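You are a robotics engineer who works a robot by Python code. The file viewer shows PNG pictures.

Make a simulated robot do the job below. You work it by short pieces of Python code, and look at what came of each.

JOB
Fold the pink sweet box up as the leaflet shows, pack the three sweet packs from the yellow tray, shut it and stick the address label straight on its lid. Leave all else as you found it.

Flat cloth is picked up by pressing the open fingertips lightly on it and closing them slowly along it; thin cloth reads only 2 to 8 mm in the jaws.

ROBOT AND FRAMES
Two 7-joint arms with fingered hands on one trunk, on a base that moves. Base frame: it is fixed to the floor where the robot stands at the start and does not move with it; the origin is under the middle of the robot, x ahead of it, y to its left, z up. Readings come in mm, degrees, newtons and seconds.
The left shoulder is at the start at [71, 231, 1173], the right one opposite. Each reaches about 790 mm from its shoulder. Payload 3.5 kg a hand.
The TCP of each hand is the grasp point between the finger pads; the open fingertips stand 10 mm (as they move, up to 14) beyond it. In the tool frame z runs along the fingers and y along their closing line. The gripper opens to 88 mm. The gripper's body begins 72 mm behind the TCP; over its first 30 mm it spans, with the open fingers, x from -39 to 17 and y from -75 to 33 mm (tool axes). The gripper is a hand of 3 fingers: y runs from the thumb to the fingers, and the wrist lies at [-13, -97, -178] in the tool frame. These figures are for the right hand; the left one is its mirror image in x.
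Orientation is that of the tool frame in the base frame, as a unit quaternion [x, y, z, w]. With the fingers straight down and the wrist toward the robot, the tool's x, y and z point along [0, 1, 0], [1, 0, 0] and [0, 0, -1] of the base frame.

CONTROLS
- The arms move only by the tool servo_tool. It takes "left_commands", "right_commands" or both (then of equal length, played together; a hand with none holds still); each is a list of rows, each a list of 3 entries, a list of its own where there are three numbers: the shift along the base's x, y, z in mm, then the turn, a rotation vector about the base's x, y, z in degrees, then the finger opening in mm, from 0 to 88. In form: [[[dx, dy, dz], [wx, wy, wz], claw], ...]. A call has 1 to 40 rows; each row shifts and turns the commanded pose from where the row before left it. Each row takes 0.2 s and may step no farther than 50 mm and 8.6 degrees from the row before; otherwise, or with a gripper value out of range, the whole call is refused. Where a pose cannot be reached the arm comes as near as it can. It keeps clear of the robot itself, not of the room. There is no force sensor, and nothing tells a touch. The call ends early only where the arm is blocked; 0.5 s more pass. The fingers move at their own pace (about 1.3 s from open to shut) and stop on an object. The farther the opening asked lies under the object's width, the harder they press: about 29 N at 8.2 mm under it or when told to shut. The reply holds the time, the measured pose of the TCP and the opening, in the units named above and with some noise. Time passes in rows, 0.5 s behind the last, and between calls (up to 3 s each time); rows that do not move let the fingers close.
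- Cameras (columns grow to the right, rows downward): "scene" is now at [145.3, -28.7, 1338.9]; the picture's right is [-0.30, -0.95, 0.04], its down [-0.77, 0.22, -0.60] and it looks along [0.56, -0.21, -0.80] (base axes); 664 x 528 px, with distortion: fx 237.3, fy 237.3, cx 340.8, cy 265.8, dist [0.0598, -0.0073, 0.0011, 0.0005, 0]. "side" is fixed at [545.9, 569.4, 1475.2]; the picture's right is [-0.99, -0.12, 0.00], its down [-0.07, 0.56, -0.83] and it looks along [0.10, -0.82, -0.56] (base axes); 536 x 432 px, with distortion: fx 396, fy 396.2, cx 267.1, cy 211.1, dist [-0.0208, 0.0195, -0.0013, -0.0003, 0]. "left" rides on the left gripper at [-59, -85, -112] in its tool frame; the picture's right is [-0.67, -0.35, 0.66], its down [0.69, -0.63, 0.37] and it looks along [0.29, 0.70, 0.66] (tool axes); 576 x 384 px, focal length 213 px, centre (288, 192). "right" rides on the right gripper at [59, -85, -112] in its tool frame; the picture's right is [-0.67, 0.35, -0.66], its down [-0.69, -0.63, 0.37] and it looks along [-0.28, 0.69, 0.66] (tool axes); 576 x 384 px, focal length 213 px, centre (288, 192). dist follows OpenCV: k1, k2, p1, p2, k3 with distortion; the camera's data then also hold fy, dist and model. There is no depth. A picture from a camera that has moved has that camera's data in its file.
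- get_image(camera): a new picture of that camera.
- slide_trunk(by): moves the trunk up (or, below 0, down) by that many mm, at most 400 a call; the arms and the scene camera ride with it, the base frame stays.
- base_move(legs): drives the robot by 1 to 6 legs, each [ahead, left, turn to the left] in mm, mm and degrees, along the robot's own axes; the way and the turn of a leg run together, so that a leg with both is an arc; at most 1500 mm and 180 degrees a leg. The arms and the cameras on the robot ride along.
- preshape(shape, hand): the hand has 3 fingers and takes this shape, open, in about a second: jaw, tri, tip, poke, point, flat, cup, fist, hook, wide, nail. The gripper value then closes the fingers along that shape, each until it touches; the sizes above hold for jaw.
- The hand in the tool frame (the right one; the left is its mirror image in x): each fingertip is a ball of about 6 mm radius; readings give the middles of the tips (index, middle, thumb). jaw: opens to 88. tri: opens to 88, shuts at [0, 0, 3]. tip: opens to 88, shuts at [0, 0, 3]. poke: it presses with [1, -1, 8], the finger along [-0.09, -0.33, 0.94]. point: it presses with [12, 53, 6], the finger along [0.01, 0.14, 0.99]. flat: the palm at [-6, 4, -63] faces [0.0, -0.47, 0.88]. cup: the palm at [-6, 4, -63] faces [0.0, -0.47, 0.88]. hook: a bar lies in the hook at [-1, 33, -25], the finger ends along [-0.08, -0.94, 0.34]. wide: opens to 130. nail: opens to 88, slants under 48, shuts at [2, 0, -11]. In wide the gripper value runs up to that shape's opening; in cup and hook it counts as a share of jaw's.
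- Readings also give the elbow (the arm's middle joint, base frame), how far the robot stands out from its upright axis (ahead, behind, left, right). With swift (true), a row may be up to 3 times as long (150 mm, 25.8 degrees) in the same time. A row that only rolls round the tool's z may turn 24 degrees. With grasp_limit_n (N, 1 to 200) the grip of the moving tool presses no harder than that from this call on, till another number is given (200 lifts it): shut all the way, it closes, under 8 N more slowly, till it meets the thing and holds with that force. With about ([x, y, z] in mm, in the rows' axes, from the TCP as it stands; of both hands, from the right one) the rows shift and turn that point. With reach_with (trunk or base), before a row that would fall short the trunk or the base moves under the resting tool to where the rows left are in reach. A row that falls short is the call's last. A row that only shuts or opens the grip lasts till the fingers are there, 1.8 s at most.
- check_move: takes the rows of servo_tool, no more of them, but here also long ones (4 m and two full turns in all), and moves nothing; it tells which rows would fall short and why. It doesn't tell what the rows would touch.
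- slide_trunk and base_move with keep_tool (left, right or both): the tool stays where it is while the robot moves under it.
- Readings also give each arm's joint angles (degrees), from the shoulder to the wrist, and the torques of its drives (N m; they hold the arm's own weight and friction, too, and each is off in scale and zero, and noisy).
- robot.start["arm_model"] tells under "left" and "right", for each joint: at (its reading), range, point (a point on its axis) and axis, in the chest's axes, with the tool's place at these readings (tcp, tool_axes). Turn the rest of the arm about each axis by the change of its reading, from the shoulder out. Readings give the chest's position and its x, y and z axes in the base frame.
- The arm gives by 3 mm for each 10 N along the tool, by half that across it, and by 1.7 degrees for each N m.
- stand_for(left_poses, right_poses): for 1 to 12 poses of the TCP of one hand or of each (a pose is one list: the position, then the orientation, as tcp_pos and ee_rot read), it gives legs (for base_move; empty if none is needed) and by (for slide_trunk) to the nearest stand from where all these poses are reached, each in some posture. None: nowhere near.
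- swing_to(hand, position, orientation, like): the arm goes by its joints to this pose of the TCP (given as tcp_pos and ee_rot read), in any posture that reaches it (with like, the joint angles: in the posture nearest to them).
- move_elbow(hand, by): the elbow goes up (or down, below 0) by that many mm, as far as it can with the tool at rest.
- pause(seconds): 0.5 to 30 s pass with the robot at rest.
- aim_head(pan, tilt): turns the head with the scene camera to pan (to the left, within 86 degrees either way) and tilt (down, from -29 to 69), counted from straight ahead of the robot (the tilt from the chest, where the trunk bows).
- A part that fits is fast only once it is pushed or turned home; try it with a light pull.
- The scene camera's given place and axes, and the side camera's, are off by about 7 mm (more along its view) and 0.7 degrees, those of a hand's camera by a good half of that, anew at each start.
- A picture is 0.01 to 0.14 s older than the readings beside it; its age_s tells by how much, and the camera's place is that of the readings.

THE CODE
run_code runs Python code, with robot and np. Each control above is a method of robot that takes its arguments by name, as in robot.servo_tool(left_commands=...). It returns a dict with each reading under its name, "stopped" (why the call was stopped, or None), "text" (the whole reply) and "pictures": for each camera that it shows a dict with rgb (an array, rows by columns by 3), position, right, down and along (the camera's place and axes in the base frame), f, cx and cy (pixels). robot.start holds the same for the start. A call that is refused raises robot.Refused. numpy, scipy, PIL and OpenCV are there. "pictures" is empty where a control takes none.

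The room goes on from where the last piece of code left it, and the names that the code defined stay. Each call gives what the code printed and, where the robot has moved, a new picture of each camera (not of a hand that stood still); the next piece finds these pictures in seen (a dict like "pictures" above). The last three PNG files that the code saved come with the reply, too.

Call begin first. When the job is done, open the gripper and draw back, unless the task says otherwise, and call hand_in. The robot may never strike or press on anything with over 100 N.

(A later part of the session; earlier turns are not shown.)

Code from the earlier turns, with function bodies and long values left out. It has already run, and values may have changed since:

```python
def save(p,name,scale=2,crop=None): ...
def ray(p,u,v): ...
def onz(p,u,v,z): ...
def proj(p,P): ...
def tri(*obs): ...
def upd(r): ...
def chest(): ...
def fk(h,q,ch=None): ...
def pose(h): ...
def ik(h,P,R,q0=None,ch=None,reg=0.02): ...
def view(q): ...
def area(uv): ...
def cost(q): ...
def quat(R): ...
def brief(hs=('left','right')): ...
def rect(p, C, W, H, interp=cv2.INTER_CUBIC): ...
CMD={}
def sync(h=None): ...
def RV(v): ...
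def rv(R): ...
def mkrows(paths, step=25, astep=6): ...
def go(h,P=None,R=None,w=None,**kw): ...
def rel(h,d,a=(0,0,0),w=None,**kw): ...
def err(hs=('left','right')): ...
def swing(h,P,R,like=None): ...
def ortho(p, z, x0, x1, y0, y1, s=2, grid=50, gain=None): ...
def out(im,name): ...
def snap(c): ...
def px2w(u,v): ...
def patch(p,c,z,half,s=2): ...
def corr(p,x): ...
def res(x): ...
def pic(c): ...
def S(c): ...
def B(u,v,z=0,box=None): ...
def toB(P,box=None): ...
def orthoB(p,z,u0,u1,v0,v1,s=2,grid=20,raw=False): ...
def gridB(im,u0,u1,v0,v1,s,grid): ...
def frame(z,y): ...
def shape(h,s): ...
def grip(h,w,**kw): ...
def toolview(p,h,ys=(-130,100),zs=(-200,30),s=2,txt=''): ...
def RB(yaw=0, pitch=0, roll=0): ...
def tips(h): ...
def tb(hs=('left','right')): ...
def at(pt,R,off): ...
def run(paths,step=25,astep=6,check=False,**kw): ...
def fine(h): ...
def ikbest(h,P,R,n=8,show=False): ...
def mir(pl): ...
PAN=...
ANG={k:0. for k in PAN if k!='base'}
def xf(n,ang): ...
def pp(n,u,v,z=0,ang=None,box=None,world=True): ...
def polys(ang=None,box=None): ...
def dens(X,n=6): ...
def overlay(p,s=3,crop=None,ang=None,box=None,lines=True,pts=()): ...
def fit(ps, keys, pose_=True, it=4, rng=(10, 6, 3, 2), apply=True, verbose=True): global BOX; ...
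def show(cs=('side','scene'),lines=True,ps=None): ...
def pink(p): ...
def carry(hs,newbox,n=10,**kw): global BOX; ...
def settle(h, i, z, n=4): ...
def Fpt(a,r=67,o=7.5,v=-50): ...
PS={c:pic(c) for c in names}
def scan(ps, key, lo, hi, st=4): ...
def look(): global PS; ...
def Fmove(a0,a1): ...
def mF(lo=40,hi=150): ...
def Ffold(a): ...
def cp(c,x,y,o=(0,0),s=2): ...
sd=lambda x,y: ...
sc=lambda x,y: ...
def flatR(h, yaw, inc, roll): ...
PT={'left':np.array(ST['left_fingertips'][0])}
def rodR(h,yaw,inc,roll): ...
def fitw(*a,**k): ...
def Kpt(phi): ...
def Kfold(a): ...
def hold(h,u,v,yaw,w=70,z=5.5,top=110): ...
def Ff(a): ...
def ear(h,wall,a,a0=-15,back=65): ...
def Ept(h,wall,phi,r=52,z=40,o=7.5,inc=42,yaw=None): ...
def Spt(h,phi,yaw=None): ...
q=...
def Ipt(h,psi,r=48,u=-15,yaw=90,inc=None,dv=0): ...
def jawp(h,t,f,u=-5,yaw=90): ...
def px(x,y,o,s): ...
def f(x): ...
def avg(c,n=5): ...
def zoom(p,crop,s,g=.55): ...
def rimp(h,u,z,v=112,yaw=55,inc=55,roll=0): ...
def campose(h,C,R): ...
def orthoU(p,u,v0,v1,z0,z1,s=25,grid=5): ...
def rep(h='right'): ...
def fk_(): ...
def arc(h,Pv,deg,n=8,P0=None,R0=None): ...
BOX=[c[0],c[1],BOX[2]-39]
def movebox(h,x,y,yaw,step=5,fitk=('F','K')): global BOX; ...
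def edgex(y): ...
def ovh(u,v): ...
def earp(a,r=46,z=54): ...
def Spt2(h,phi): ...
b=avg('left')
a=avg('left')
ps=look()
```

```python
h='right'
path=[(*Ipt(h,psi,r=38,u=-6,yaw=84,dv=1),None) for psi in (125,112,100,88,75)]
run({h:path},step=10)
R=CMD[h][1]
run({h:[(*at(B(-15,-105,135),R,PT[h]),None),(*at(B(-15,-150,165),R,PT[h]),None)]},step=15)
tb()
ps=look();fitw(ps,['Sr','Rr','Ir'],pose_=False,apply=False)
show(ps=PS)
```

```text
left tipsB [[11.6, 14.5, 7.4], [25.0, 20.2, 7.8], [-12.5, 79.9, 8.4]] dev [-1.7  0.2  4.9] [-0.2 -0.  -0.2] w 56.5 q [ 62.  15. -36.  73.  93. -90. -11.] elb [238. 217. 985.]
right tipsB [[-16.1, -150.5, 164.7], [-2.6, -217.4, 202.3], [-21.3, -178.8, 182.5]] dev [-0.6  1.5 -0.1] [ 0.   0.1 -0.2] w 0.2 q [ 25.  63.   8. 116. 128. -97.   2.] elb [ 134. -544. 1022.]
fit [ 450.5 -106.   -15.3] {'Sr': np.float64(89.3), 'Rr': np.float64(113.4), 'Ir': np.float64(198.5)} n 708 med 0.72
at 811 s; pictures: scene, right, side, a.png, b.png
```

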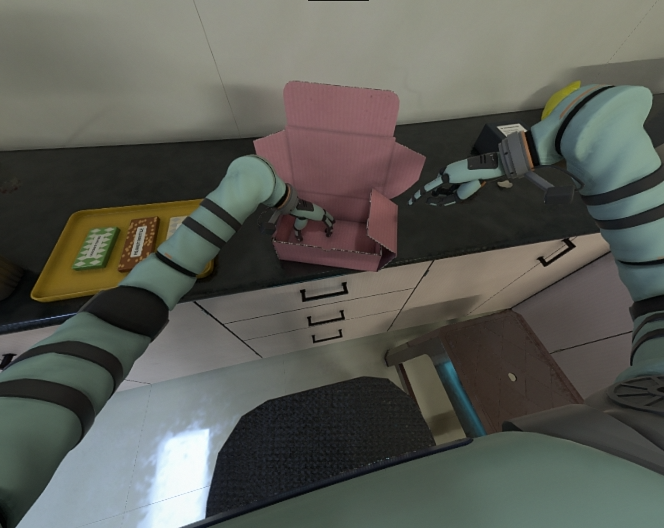

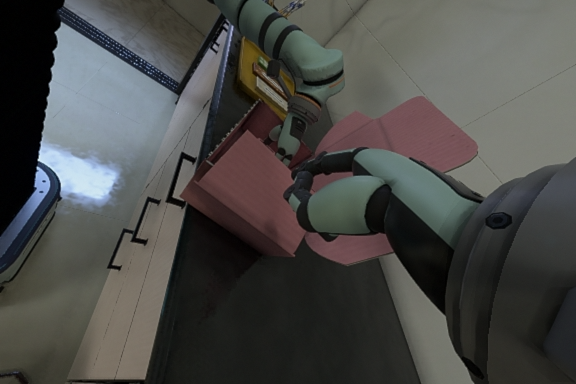

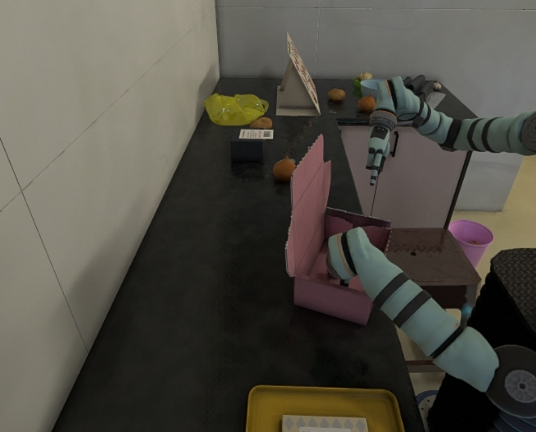

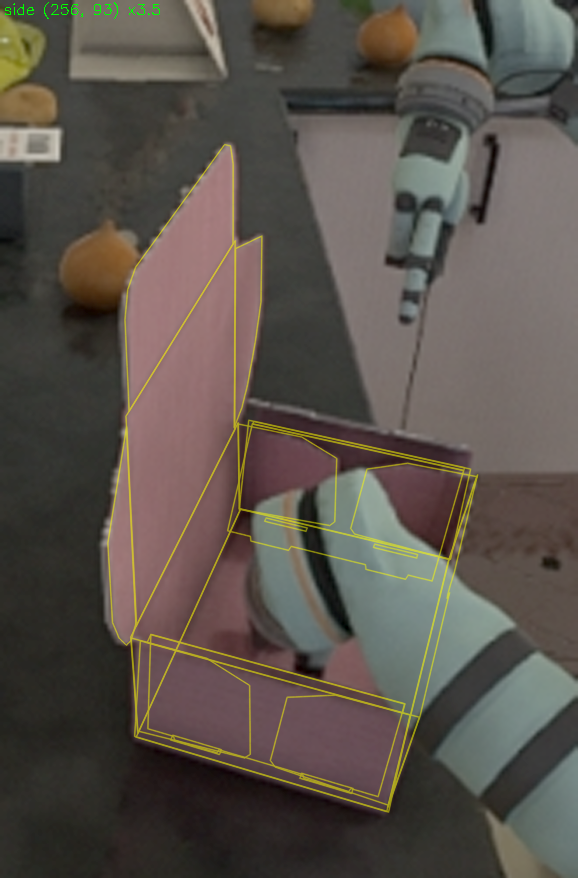

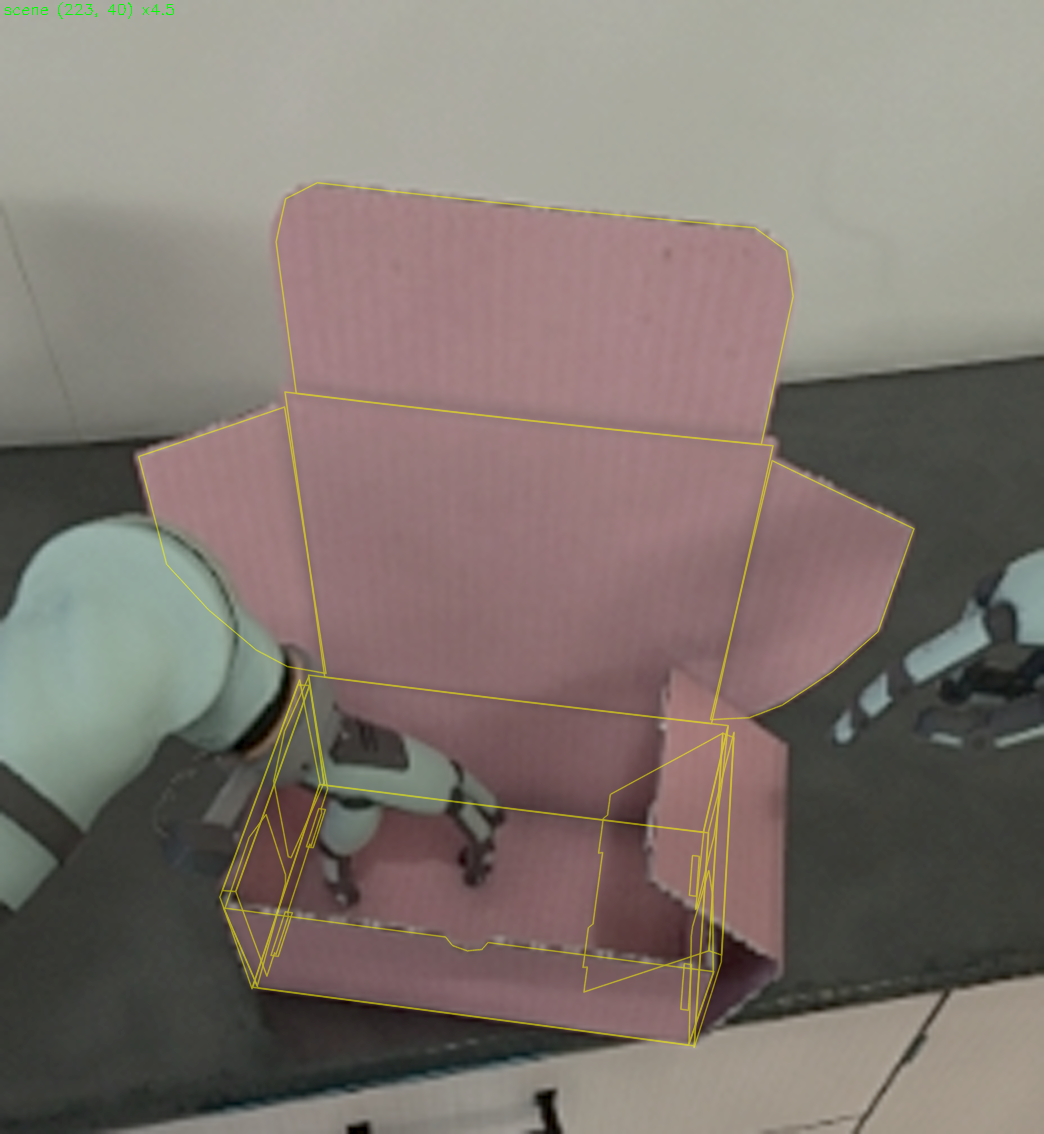

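```python
ANG.update(Sr=66,Rr=50,Ir=42)
fitw(ps,['Sr','Rr','Ir'],pose_=False)
fitw(ps,['Sr','Rr','Ir'],pose_=False)
print(ANG)
show(('scene','right'),ps=PS)
JP=[((175,55),(113,132)),((150,52),(90,125)),((138,52),(74,118)),((126.5,52),(60,104)),((126.5,50),(60.4,79)),((126.5,46),(65,56)),((128,42),(80,39)),((128,37),(95,34)),((128,36),(103,34))]
for t,f in JP:
    P,R,w=jawp('right',t,f); print(toB(P).round(0),w, R[:,2].round(2))
print({k:v for k,v in PAN.items()})
```

```text
fit [ 450.5 -106.   -15.3] {'Sr': np.float64(68.4), 'Rr': np.float64(112.9), 'Ir': np.float64(-37.5)} n 792 med 0.72
fit [ 450.5 -106.   -15.3] {'Sr': np.float64(68.4), 'Rr': np.float64(113.7), 'Ir': np.float64(-38.4)} n 792 med 0.72
{'F': 85.5, 'K': 84.30000000000001, 'L': 1.0, 'T': 0.0, 'fel': 89.0, 'kel': 88.0, 'Sl': 90.0, 'Rl': 85.0, 'Il': 95.0, 'Wl': 10.54157013560527, 'fer': 93.0, 'ker': 92.0, 'Sr': 68.421892734155, 'Rr': 113.70905357751747, 'Ir': -38.35112468704948, 'Wr': 0.0}
[  -5. -146.   95.] 86.85848471426213 [ 0.2  0.8 -0.6]
[  -5. -122.   90.] 82.49338601193207 [ 0.2  0.8 -0.6]
[  -5. -108.   87.] 79.93475947648963 [ 0.2  0.7 -0.7]
[ -5. -95.  80.] 72.41711911691846 [ 0.2  0.6 -0.8]
[ -5. -94.  67.] 60.18178440576264 [ 0.1  0.4 -0.9]
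[ -5. -96.  53.] 50.30770417853638 [ 0.   0.1 -1. ]
[  -5. -104.   43.] 36.093658625644196 [-0.  -0.1 -1. ]
[  -5. -111.   38.] 21.136083051561783 [-0.  -0.1 -1. ]
[  -5. -115.   37.] 13.079872407968907 [-0.  -0.1 -1. ]
{'base': (None, None, None, [(-75, -118), (74, -118), (74, 118), (-75, 118)]), 'F': ('base', (-75, 0), (-1, 0), [(-75, -115), (-75, 115), (-152, 115), (-152, 10), (-145, 7), (-142, 0), (-145, -7), (-152, -10), (-152, -115)]), 'K': ('base', (74, 0), (1, 0), [(74, -115), (74, 115), (150.5, 115), (150.5, -115)]), 'L': ('K', (150.5, 0), (1, 0), [(150.5, -106), (150.5, 106), (294, 106), (294, -106)]), 'T': ('L', (294, 0), (1, 0), [(294, -101), (294, 101), (348, 101), (362, 95), (368, 82), (368, -82), (362, -95), (348, -101)]), 'fel': ('F', (0, 115), (0, 1), [(-77, 115), (-77, 181), (-81, 184.5), (-134, 184.5), (-147, 160), (-150.5, 115)]), 'kel': ('K', (0, 115), (0, 1), [(76, 115), (76, 181), (80, 184.5), (134, 184.5), (147, 160), (149.5, 115)]), 'Sl': ('base', (0, 118), (0, 1), [(-76, 118), (75, 118), (75, 196), (-76, 196)]), 'Rl': ('Sl', (0, 196), (0, 1), [(-72, 196), (71, 196), (71, 202.5), (-72, 202.5)]), 'Il': ('Rl', (0, 202.5), (0, 1), [(-72, 202.5), (71, 202.5), (69, 278.5), (53, 278.5), (52, 281.5), (26, 281.5), (25, 278.5), (-25, 278.5), (-26, 281.5), (-52, 281.5), (-53, 278.5), (-68.5, 278.5)]), 'Wl': ('L', (0, 105), (0, 1), [(153, 105), (157, 125), (167, 140), (190, 160), (214, 175), (265, 175), (288, 107)]), 'fer': ('F', (0, -115), (0, -1), [(-77, -115), (-77, -181), (-81, -184.5), (-134, -184.5), (-147, -160), (-150.5, -115)]), 'ker': ('K', (0, -115), (0, -1), [(76, -115), (76, -181), (80, -184.5), (134, -184.5), (147, -160), (149.5, -115)]), 'Sr': ('base', (0, -118), (0, -1), [(-76, -118), (75, -118), (75, -196), (-76, -196)]), 'Rr': ('Sr', (0, -196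), (0, -1), [(-72, -196), (71, -196), (71, -202.5), (-72, -202.5)]), 'Ir': ('Rr', (0, -202.5), (0, -1), [(-72, -202.5), (71, -202.5), (69, -278.5), (53, -278.5), (52, -281.5), (26, -281.5), (25, -278.5), (-25, -278.5), (-26, -281.5), (-52, -281.5), (-53, -278.5), (-68.5, -278.5)]), 'Wr': ('L', (0, -105), (0, -1), [(153, -105), (157, -125), (167, -140), (190, -160), (214, -175), (265, -175), (288, -107)])}
at 811 s; pictures: a.png, b.png
```

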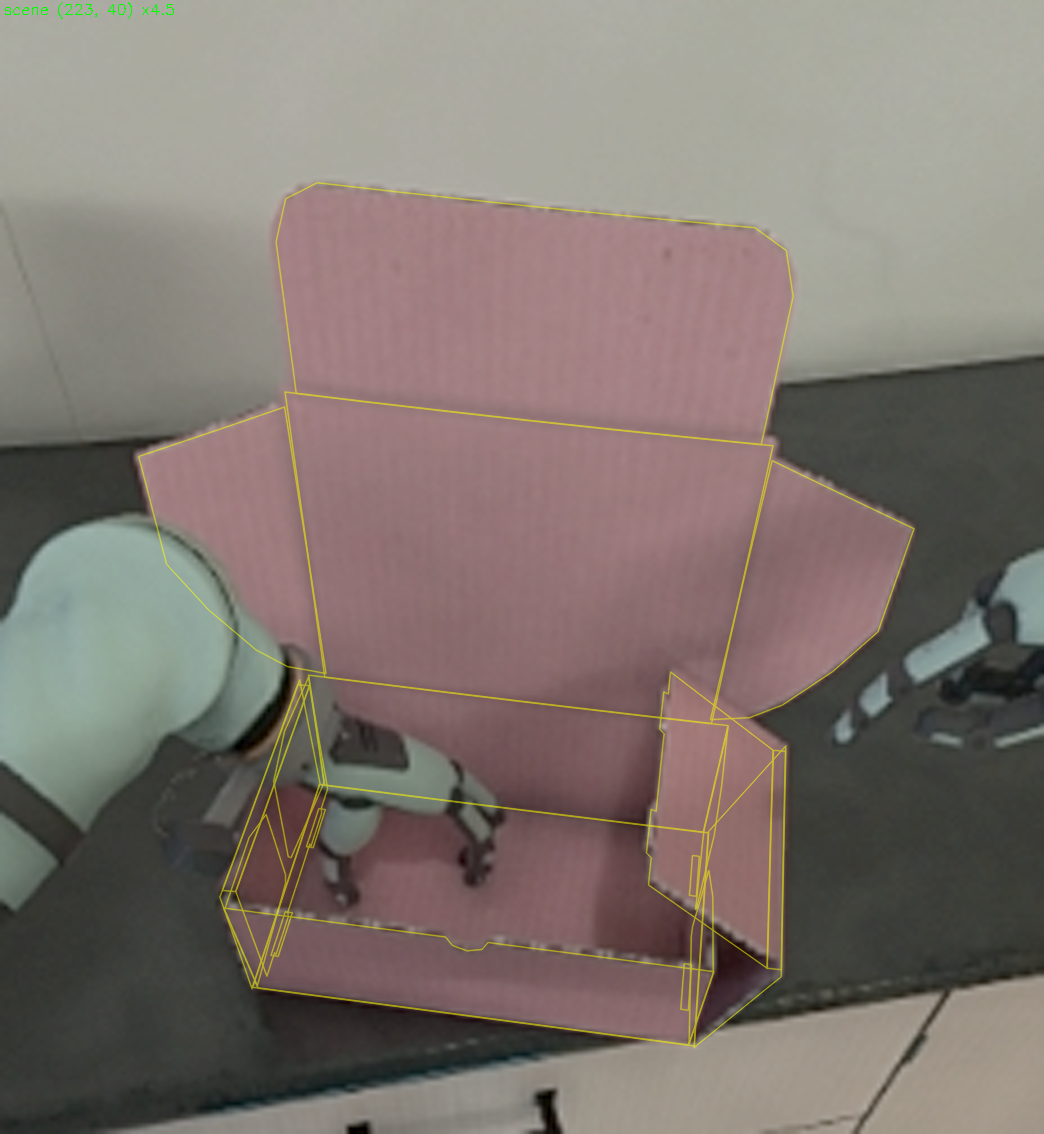

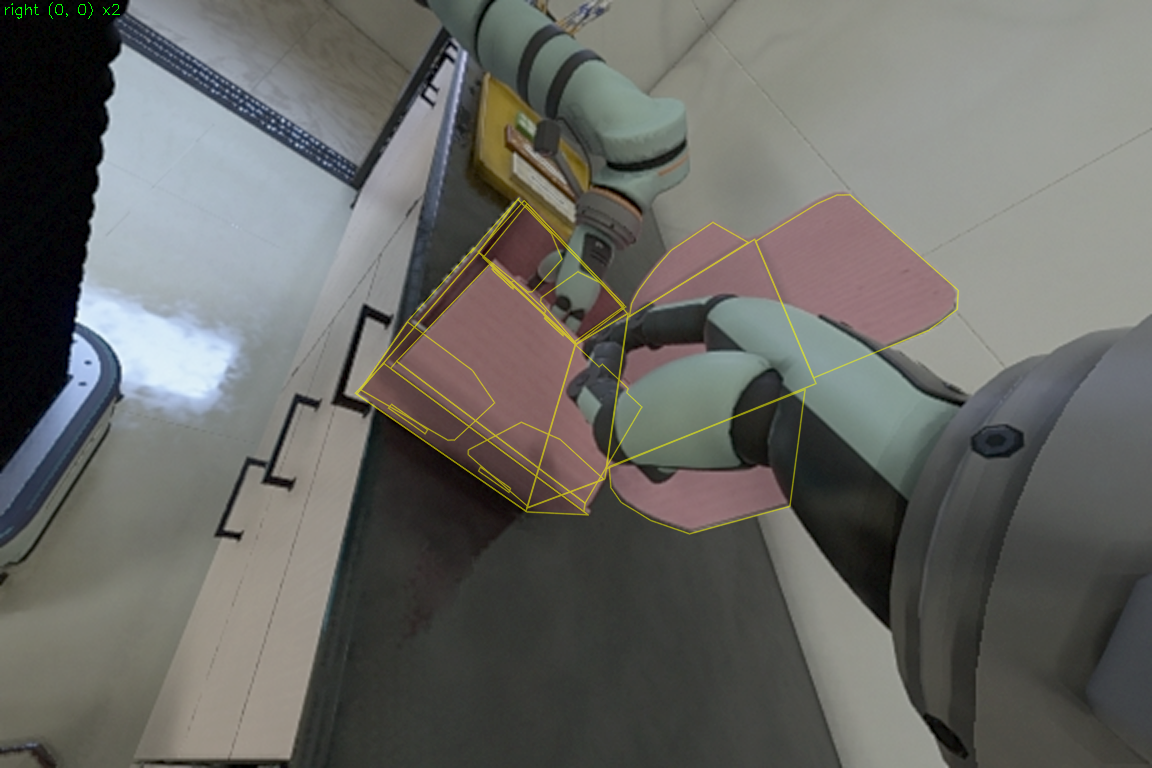

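```python
ANG.update(Sr=68,Rr=45,Ir=32)
h='right'
P,R,w=jawp(h,*JP[0])
for t,f in JP:
    P_,R_,w_=jawp(h,t,f);q,e=ik(h,P_,R_,q0=q if t!=JP[0][0] else None);print(q.round(0),round(e,1))
print(toB(CMD[h][0]),toB(P),rv(R@CMD[h][1].T))
# up a bit, then shape
go(h,CMD[h][0]+B(0,-25,25)-B(0,0,0))
shape(h,'jaw');tb(['right'])
```

```text
[ 16.  27.  18. 102. 135. -93. -35.] 0.0
[ 17.  24.  15. 103. 131. -92. -35.] 0.0
[ 19.  25.  13. 104. 125. -91. -32.] 0.0
[ 21.  27.   9. 106. 118. -91. -26.] 0.0
[ 25.  33.   2. 108. 111. -95. -14.] 0.0
[  31.   38.   -6.  109.  106. -101.   -3.] 0.0
[  37.   42.  -15.  108.  105. -108.    7.] 0.0
[  37.   43.  -15.  108.  105. -108.    7.] 0.0
[  36.   43.  -14.  108.  106. -108.    6.] 0.0
[  -8.5 -204.   155.8] [  -5.  -145.9   95.1] [ 39.4 -13.    5.7]
right tipsB [[-9.0, -178.4, 187.4], [4.9, -188.1, 185.3], [-16.0, -270.7, 172.4]] dev [-1.   1.1  1.7] [-0.1  0.2 -0.3] w 80.0 q [ 23.  68.  12. 115. 135. -99.   2.] elb [ 128. -556. 1044.]
at 812 s; pictures: scene, right, side
```

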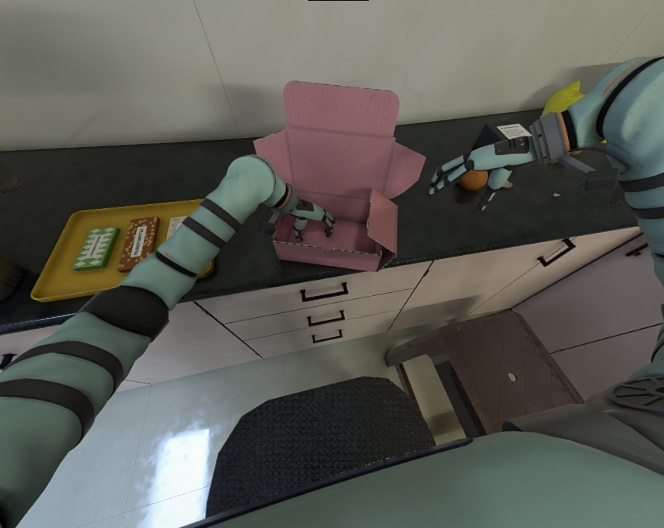

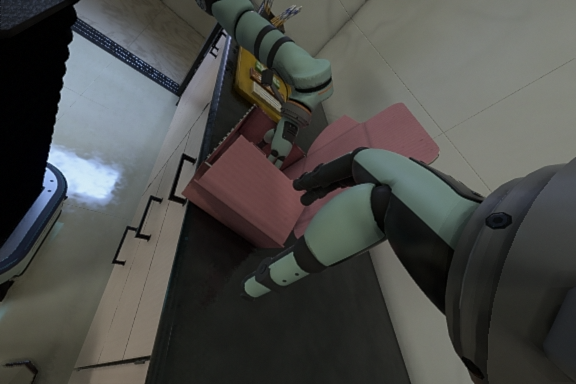

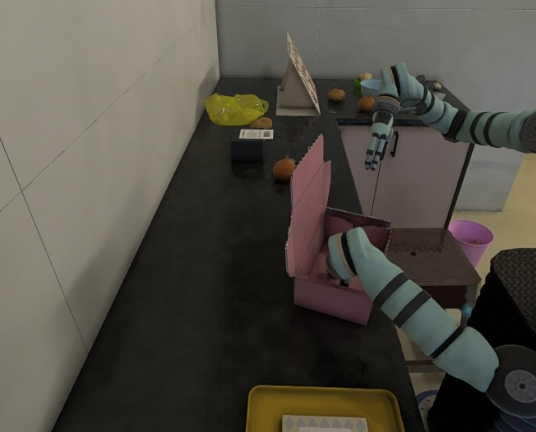

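```python
h='right'
P,R,w=jawp(h,*JP[0])
run({h:[(P+B(0,-35,20)-B(0,0,0),R,w),(P,R,w)]});fine(h)
run({h:[jawp(h,*j) for j in JP[1:4]]},step=8,astep=3)
tb();ps=look()
out(zoom(PS['scene'],(260,150,460,290),5),'a.png');out(zoom(PS['side'],(280,170,430,330),5),'b.png')
```

```text
left tipsB [[11.0, 13.4, 8.0], [25.0, 20.1, 7.8], [-12.4, 79.8, 8.4]] dev [-1.6  0.1  4.9] [-0.2 -0.  -0.2] w 56.3 q [ 62.  15. -36.  73.  93. -90. -11.] elb [239. 213. 986.]
right tipsB [[-10.7, -61.9, 99.3], [2.7, -61.1, 100.5], [-5.1, -123.5, 50.5]] dev [-0.4 -0.7 -1.9] [-0.3 -0.4 -0. ] w 74.1 q [ 21.  27.   9. 107. 118. -90. -26.] elb [ 125. -416.  886.]
at 819 s; pictures: scene, right, side, a.png, b.png
```

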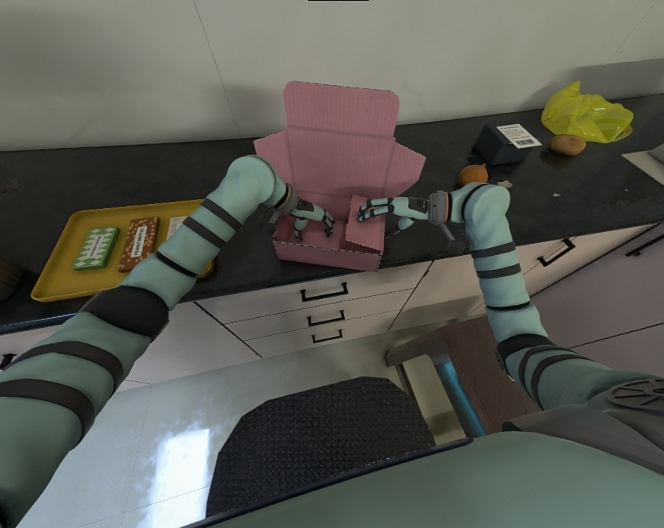

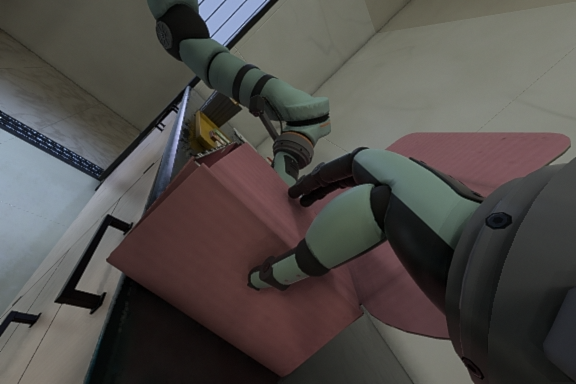

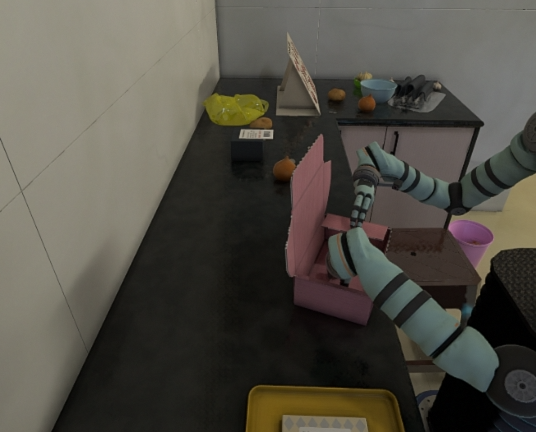

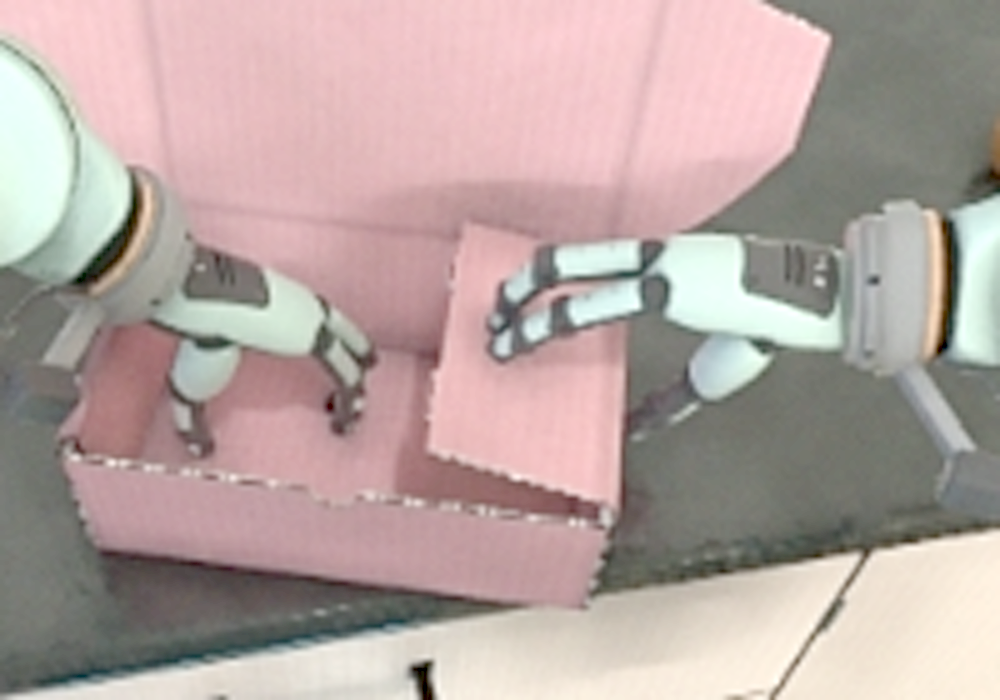

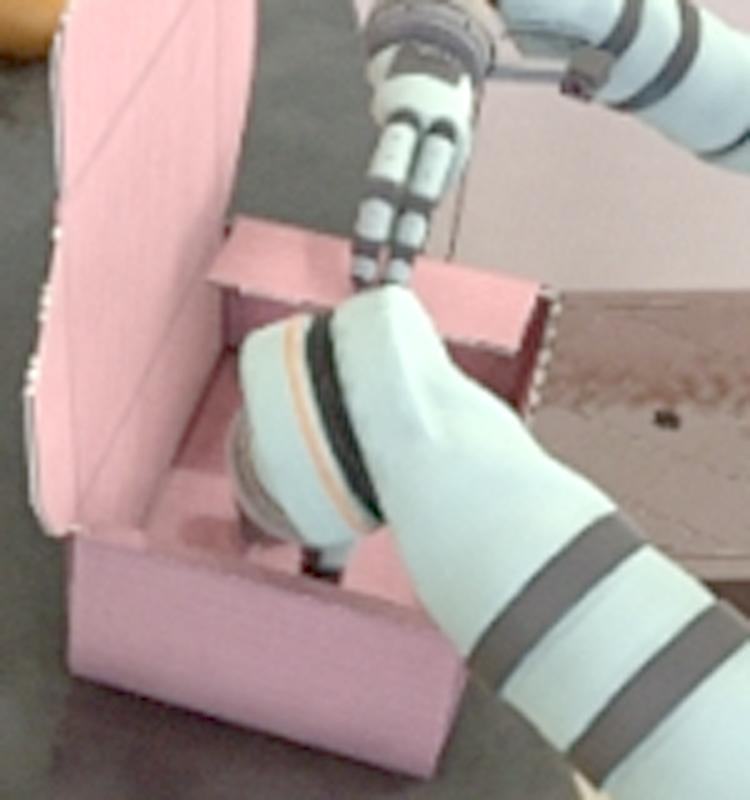

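```python
h='right'
run({h:[jawp(h,*j) for j in JP[4:8]]},step=6,astep=3)
tb();ps=look()
out(zoom(PS['scene'],(260,150,460,290),5),'a.png');out(zoom(PS['side'],(280,170,430,330),5),'b.png')
```

```text
left tipsB [[10.8, 13.7, 8.0], [24.8, 20.4, 7.8], [-12.6, 80.1, 8.4]] dev [-1.8  0.4  4.9] [-0.2 -0.  -0.2] w 56.3 q [ 62.  15. -36.  73.  93. -90. -11.] elb [239. 213. 986.]
right tipsB [[-10.1, -94.3, 32.7], [3.9, -92.7, 33.2], [-5.4, -124.3, 37.5]] dev [-0.3  1.6 -0.7] [ 0.1 -0.6 -0.2] w 24.3 q [  37.   44.  -16.  109.  105. -107.    7.] elb [ 200. -454.  963.]
at 823 s; pictures: scene, right, side, a.png, b.png
```

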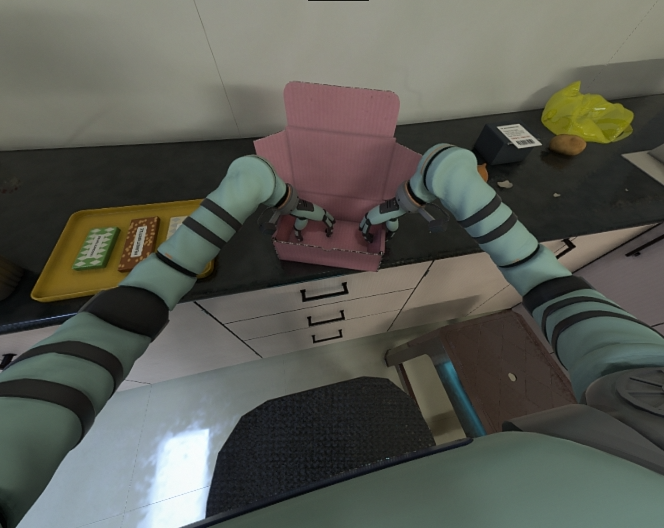

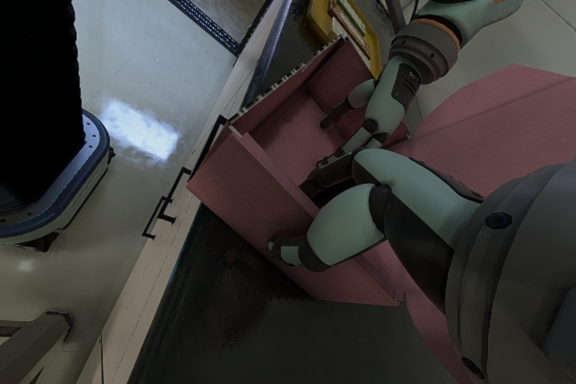

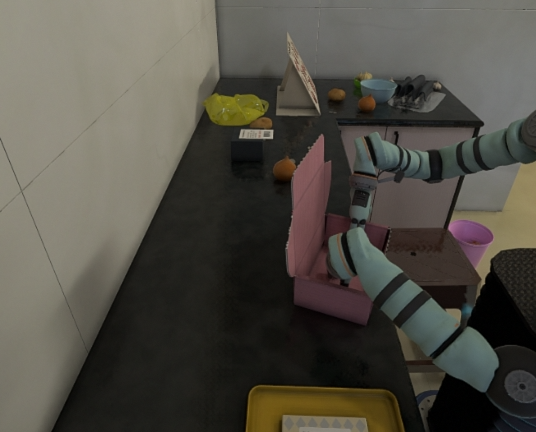

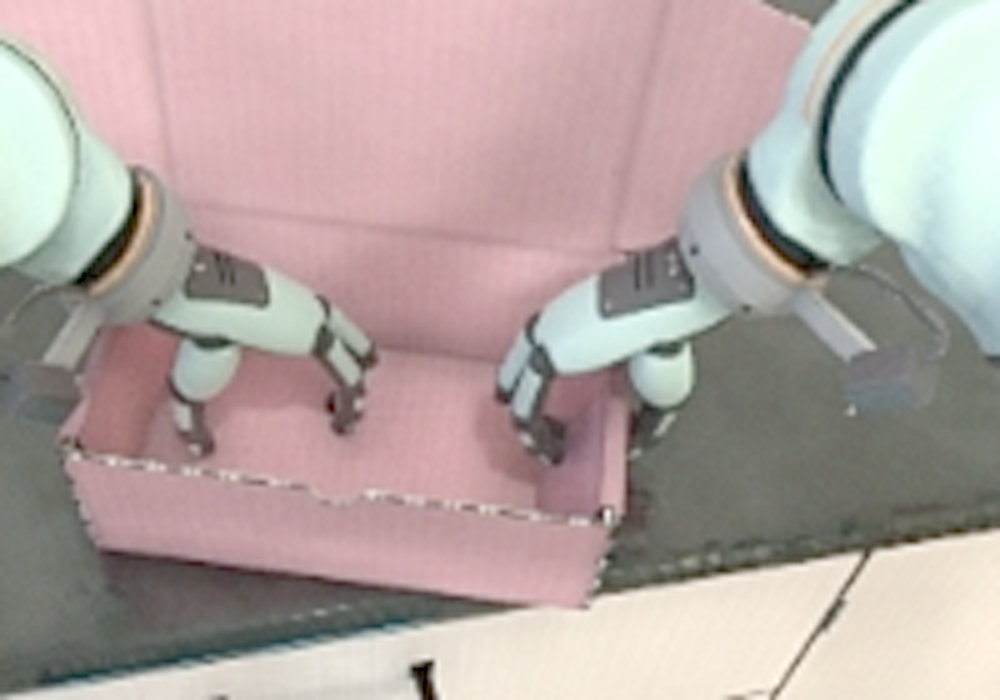

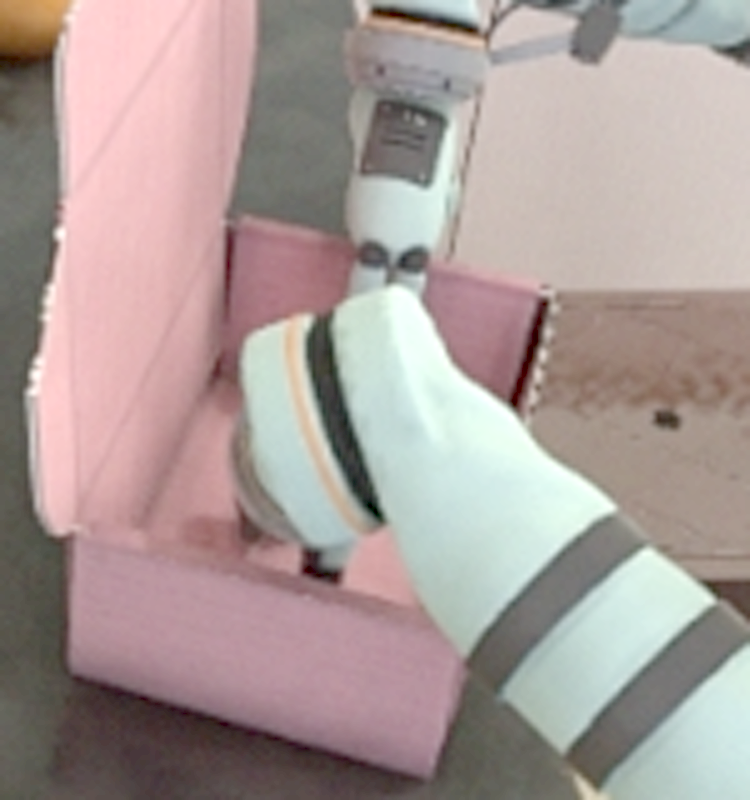

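```python
h='right'
run({h:[jawp(h,(127.5,37),(102,35))]},step=3,astep=3)
grip(h,0,grasp_limit_n=8)
tb();ps=look()
out(zoom(PS['scene'],(260,150,460,290),5),'a.png');out(zoom(PS['side'],(280,170,430,330),5),'b.png');out(zoom(PS['left'],(0,0,576,384),2),'c.png')
```

```text
left tipsB [[10.9, 12.6, 7.1], [24.9, 19.3, 6.9], [-12.5, 79.0, 7.5]] dev [-1.8 -0.6  4. ] [-0.2  0.1 -0.2] w 56.6 q [ 62.  15. -36.  73.  93. -90. -11.] elb [239. 213. 986.]
right tipsB [[-10.6, -93.5, 34.0], [3.3, -94.2, 34.2], [-5.7, -124.4, 36.6]] dev [-0.7  3.9 -0.7] [ 0.  -0.4 -0.1] w 22.8 q [  36.   44.  -16.  110.  105. -106.    6.] elb [ 197. -459.  966.]
at 825 s; pictures: scene, side, a.png, b.png, c.png
```

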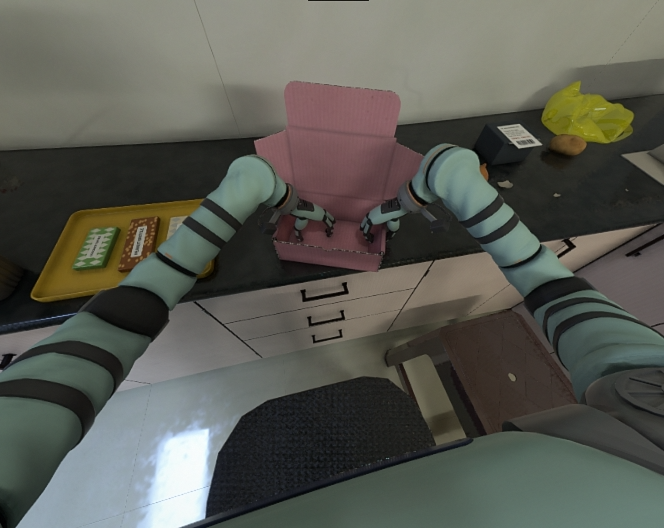

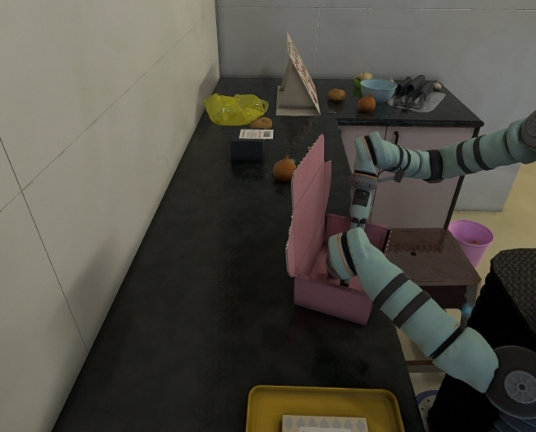

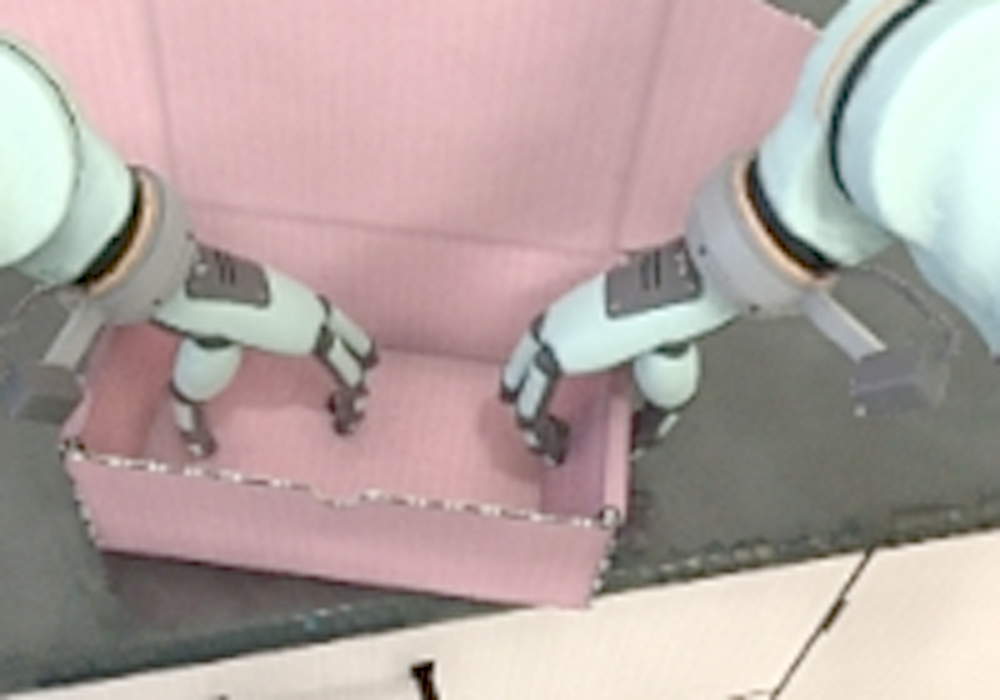

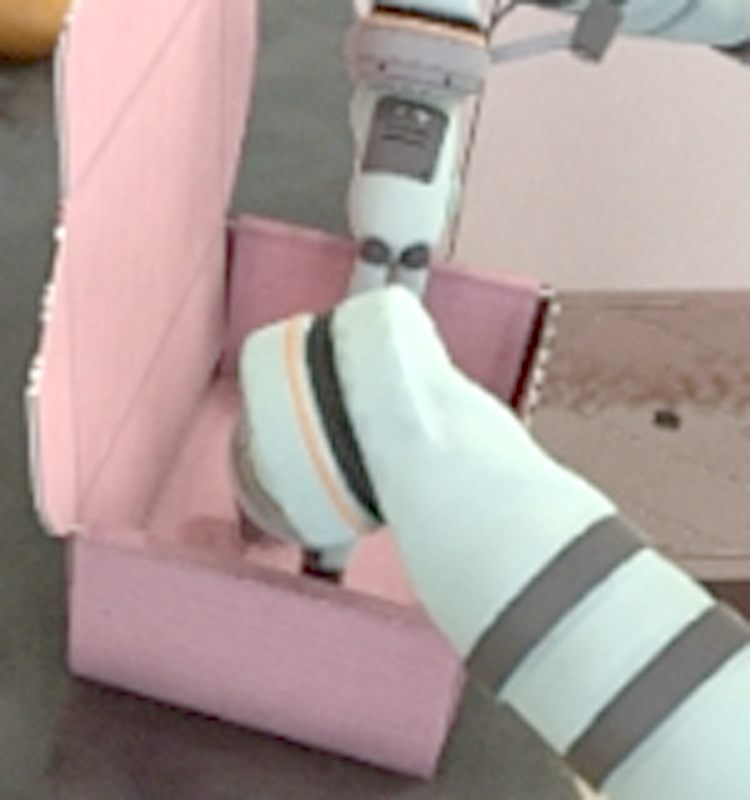

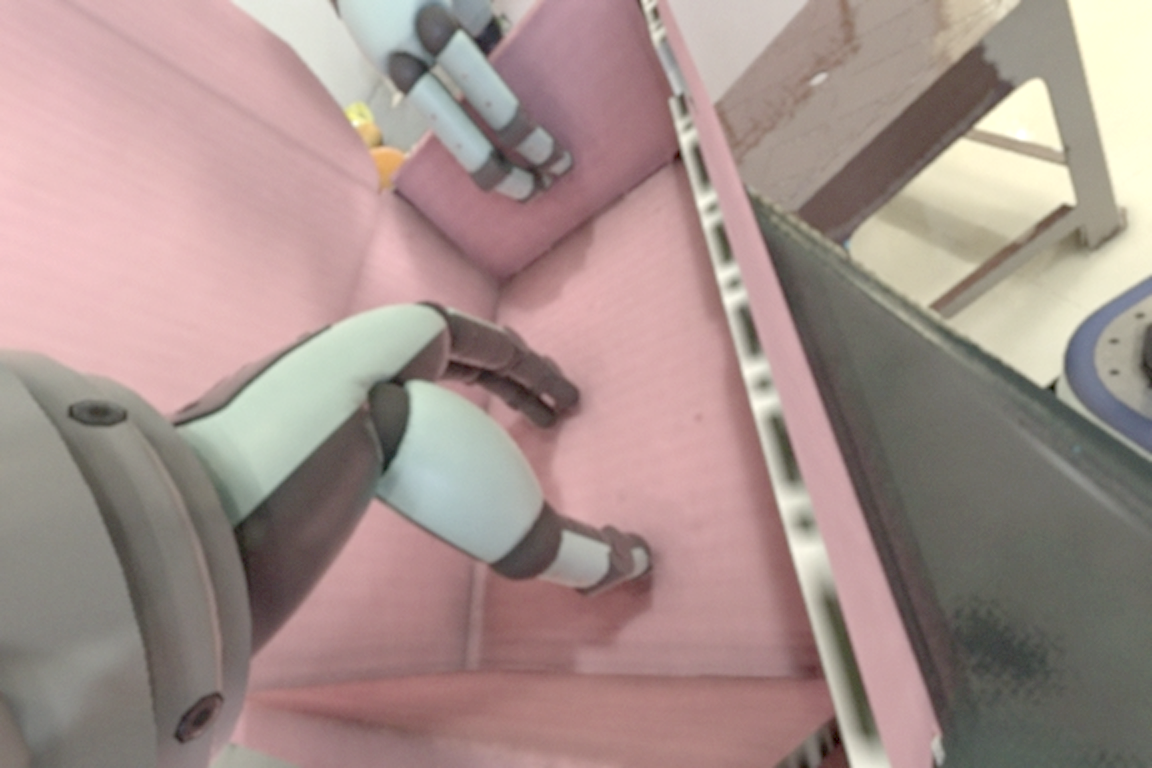

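```python
pl=avg('left',4);pr=avg('right',4);psc=avg('scene',4)
ANG.update(Sr=90,Rr=90,Ir=75)
out(zoom(pl,(180,0,380,160),6),'a.png');out(zoom(pr,(160,80,400,300),5),'b.png')
out(overlay(pl,6,crop=(180,0,380,160)),'c.png')
tb()
```

```text
left tipsB [[10.9, 12.6, 7.1], [24.9, 19.3, 6.9], [-12.5, 79.0, 7.5]] dev [-1.8 -0.6  4. ] [-0.2  0.1 -0.2] w 56.6 q [ 62.  15. -36.  73.  93. -90. -11.] elb [239. 213. 986.]
right tipsB [[-10.6, -93.5, 34.0], [3.3, -94.2, 34.2], [-5.7, -124.4, 36.6]] dev [-0.7  3.9 -0.7] [ 0.  -0.4 -0.1] w 22.8 q [  36.   44.  -16.  110.  105. -106.    6.] elb [ 197. -459.  966.]
at 825 s; pictures: a.png, b.png, c.png
```

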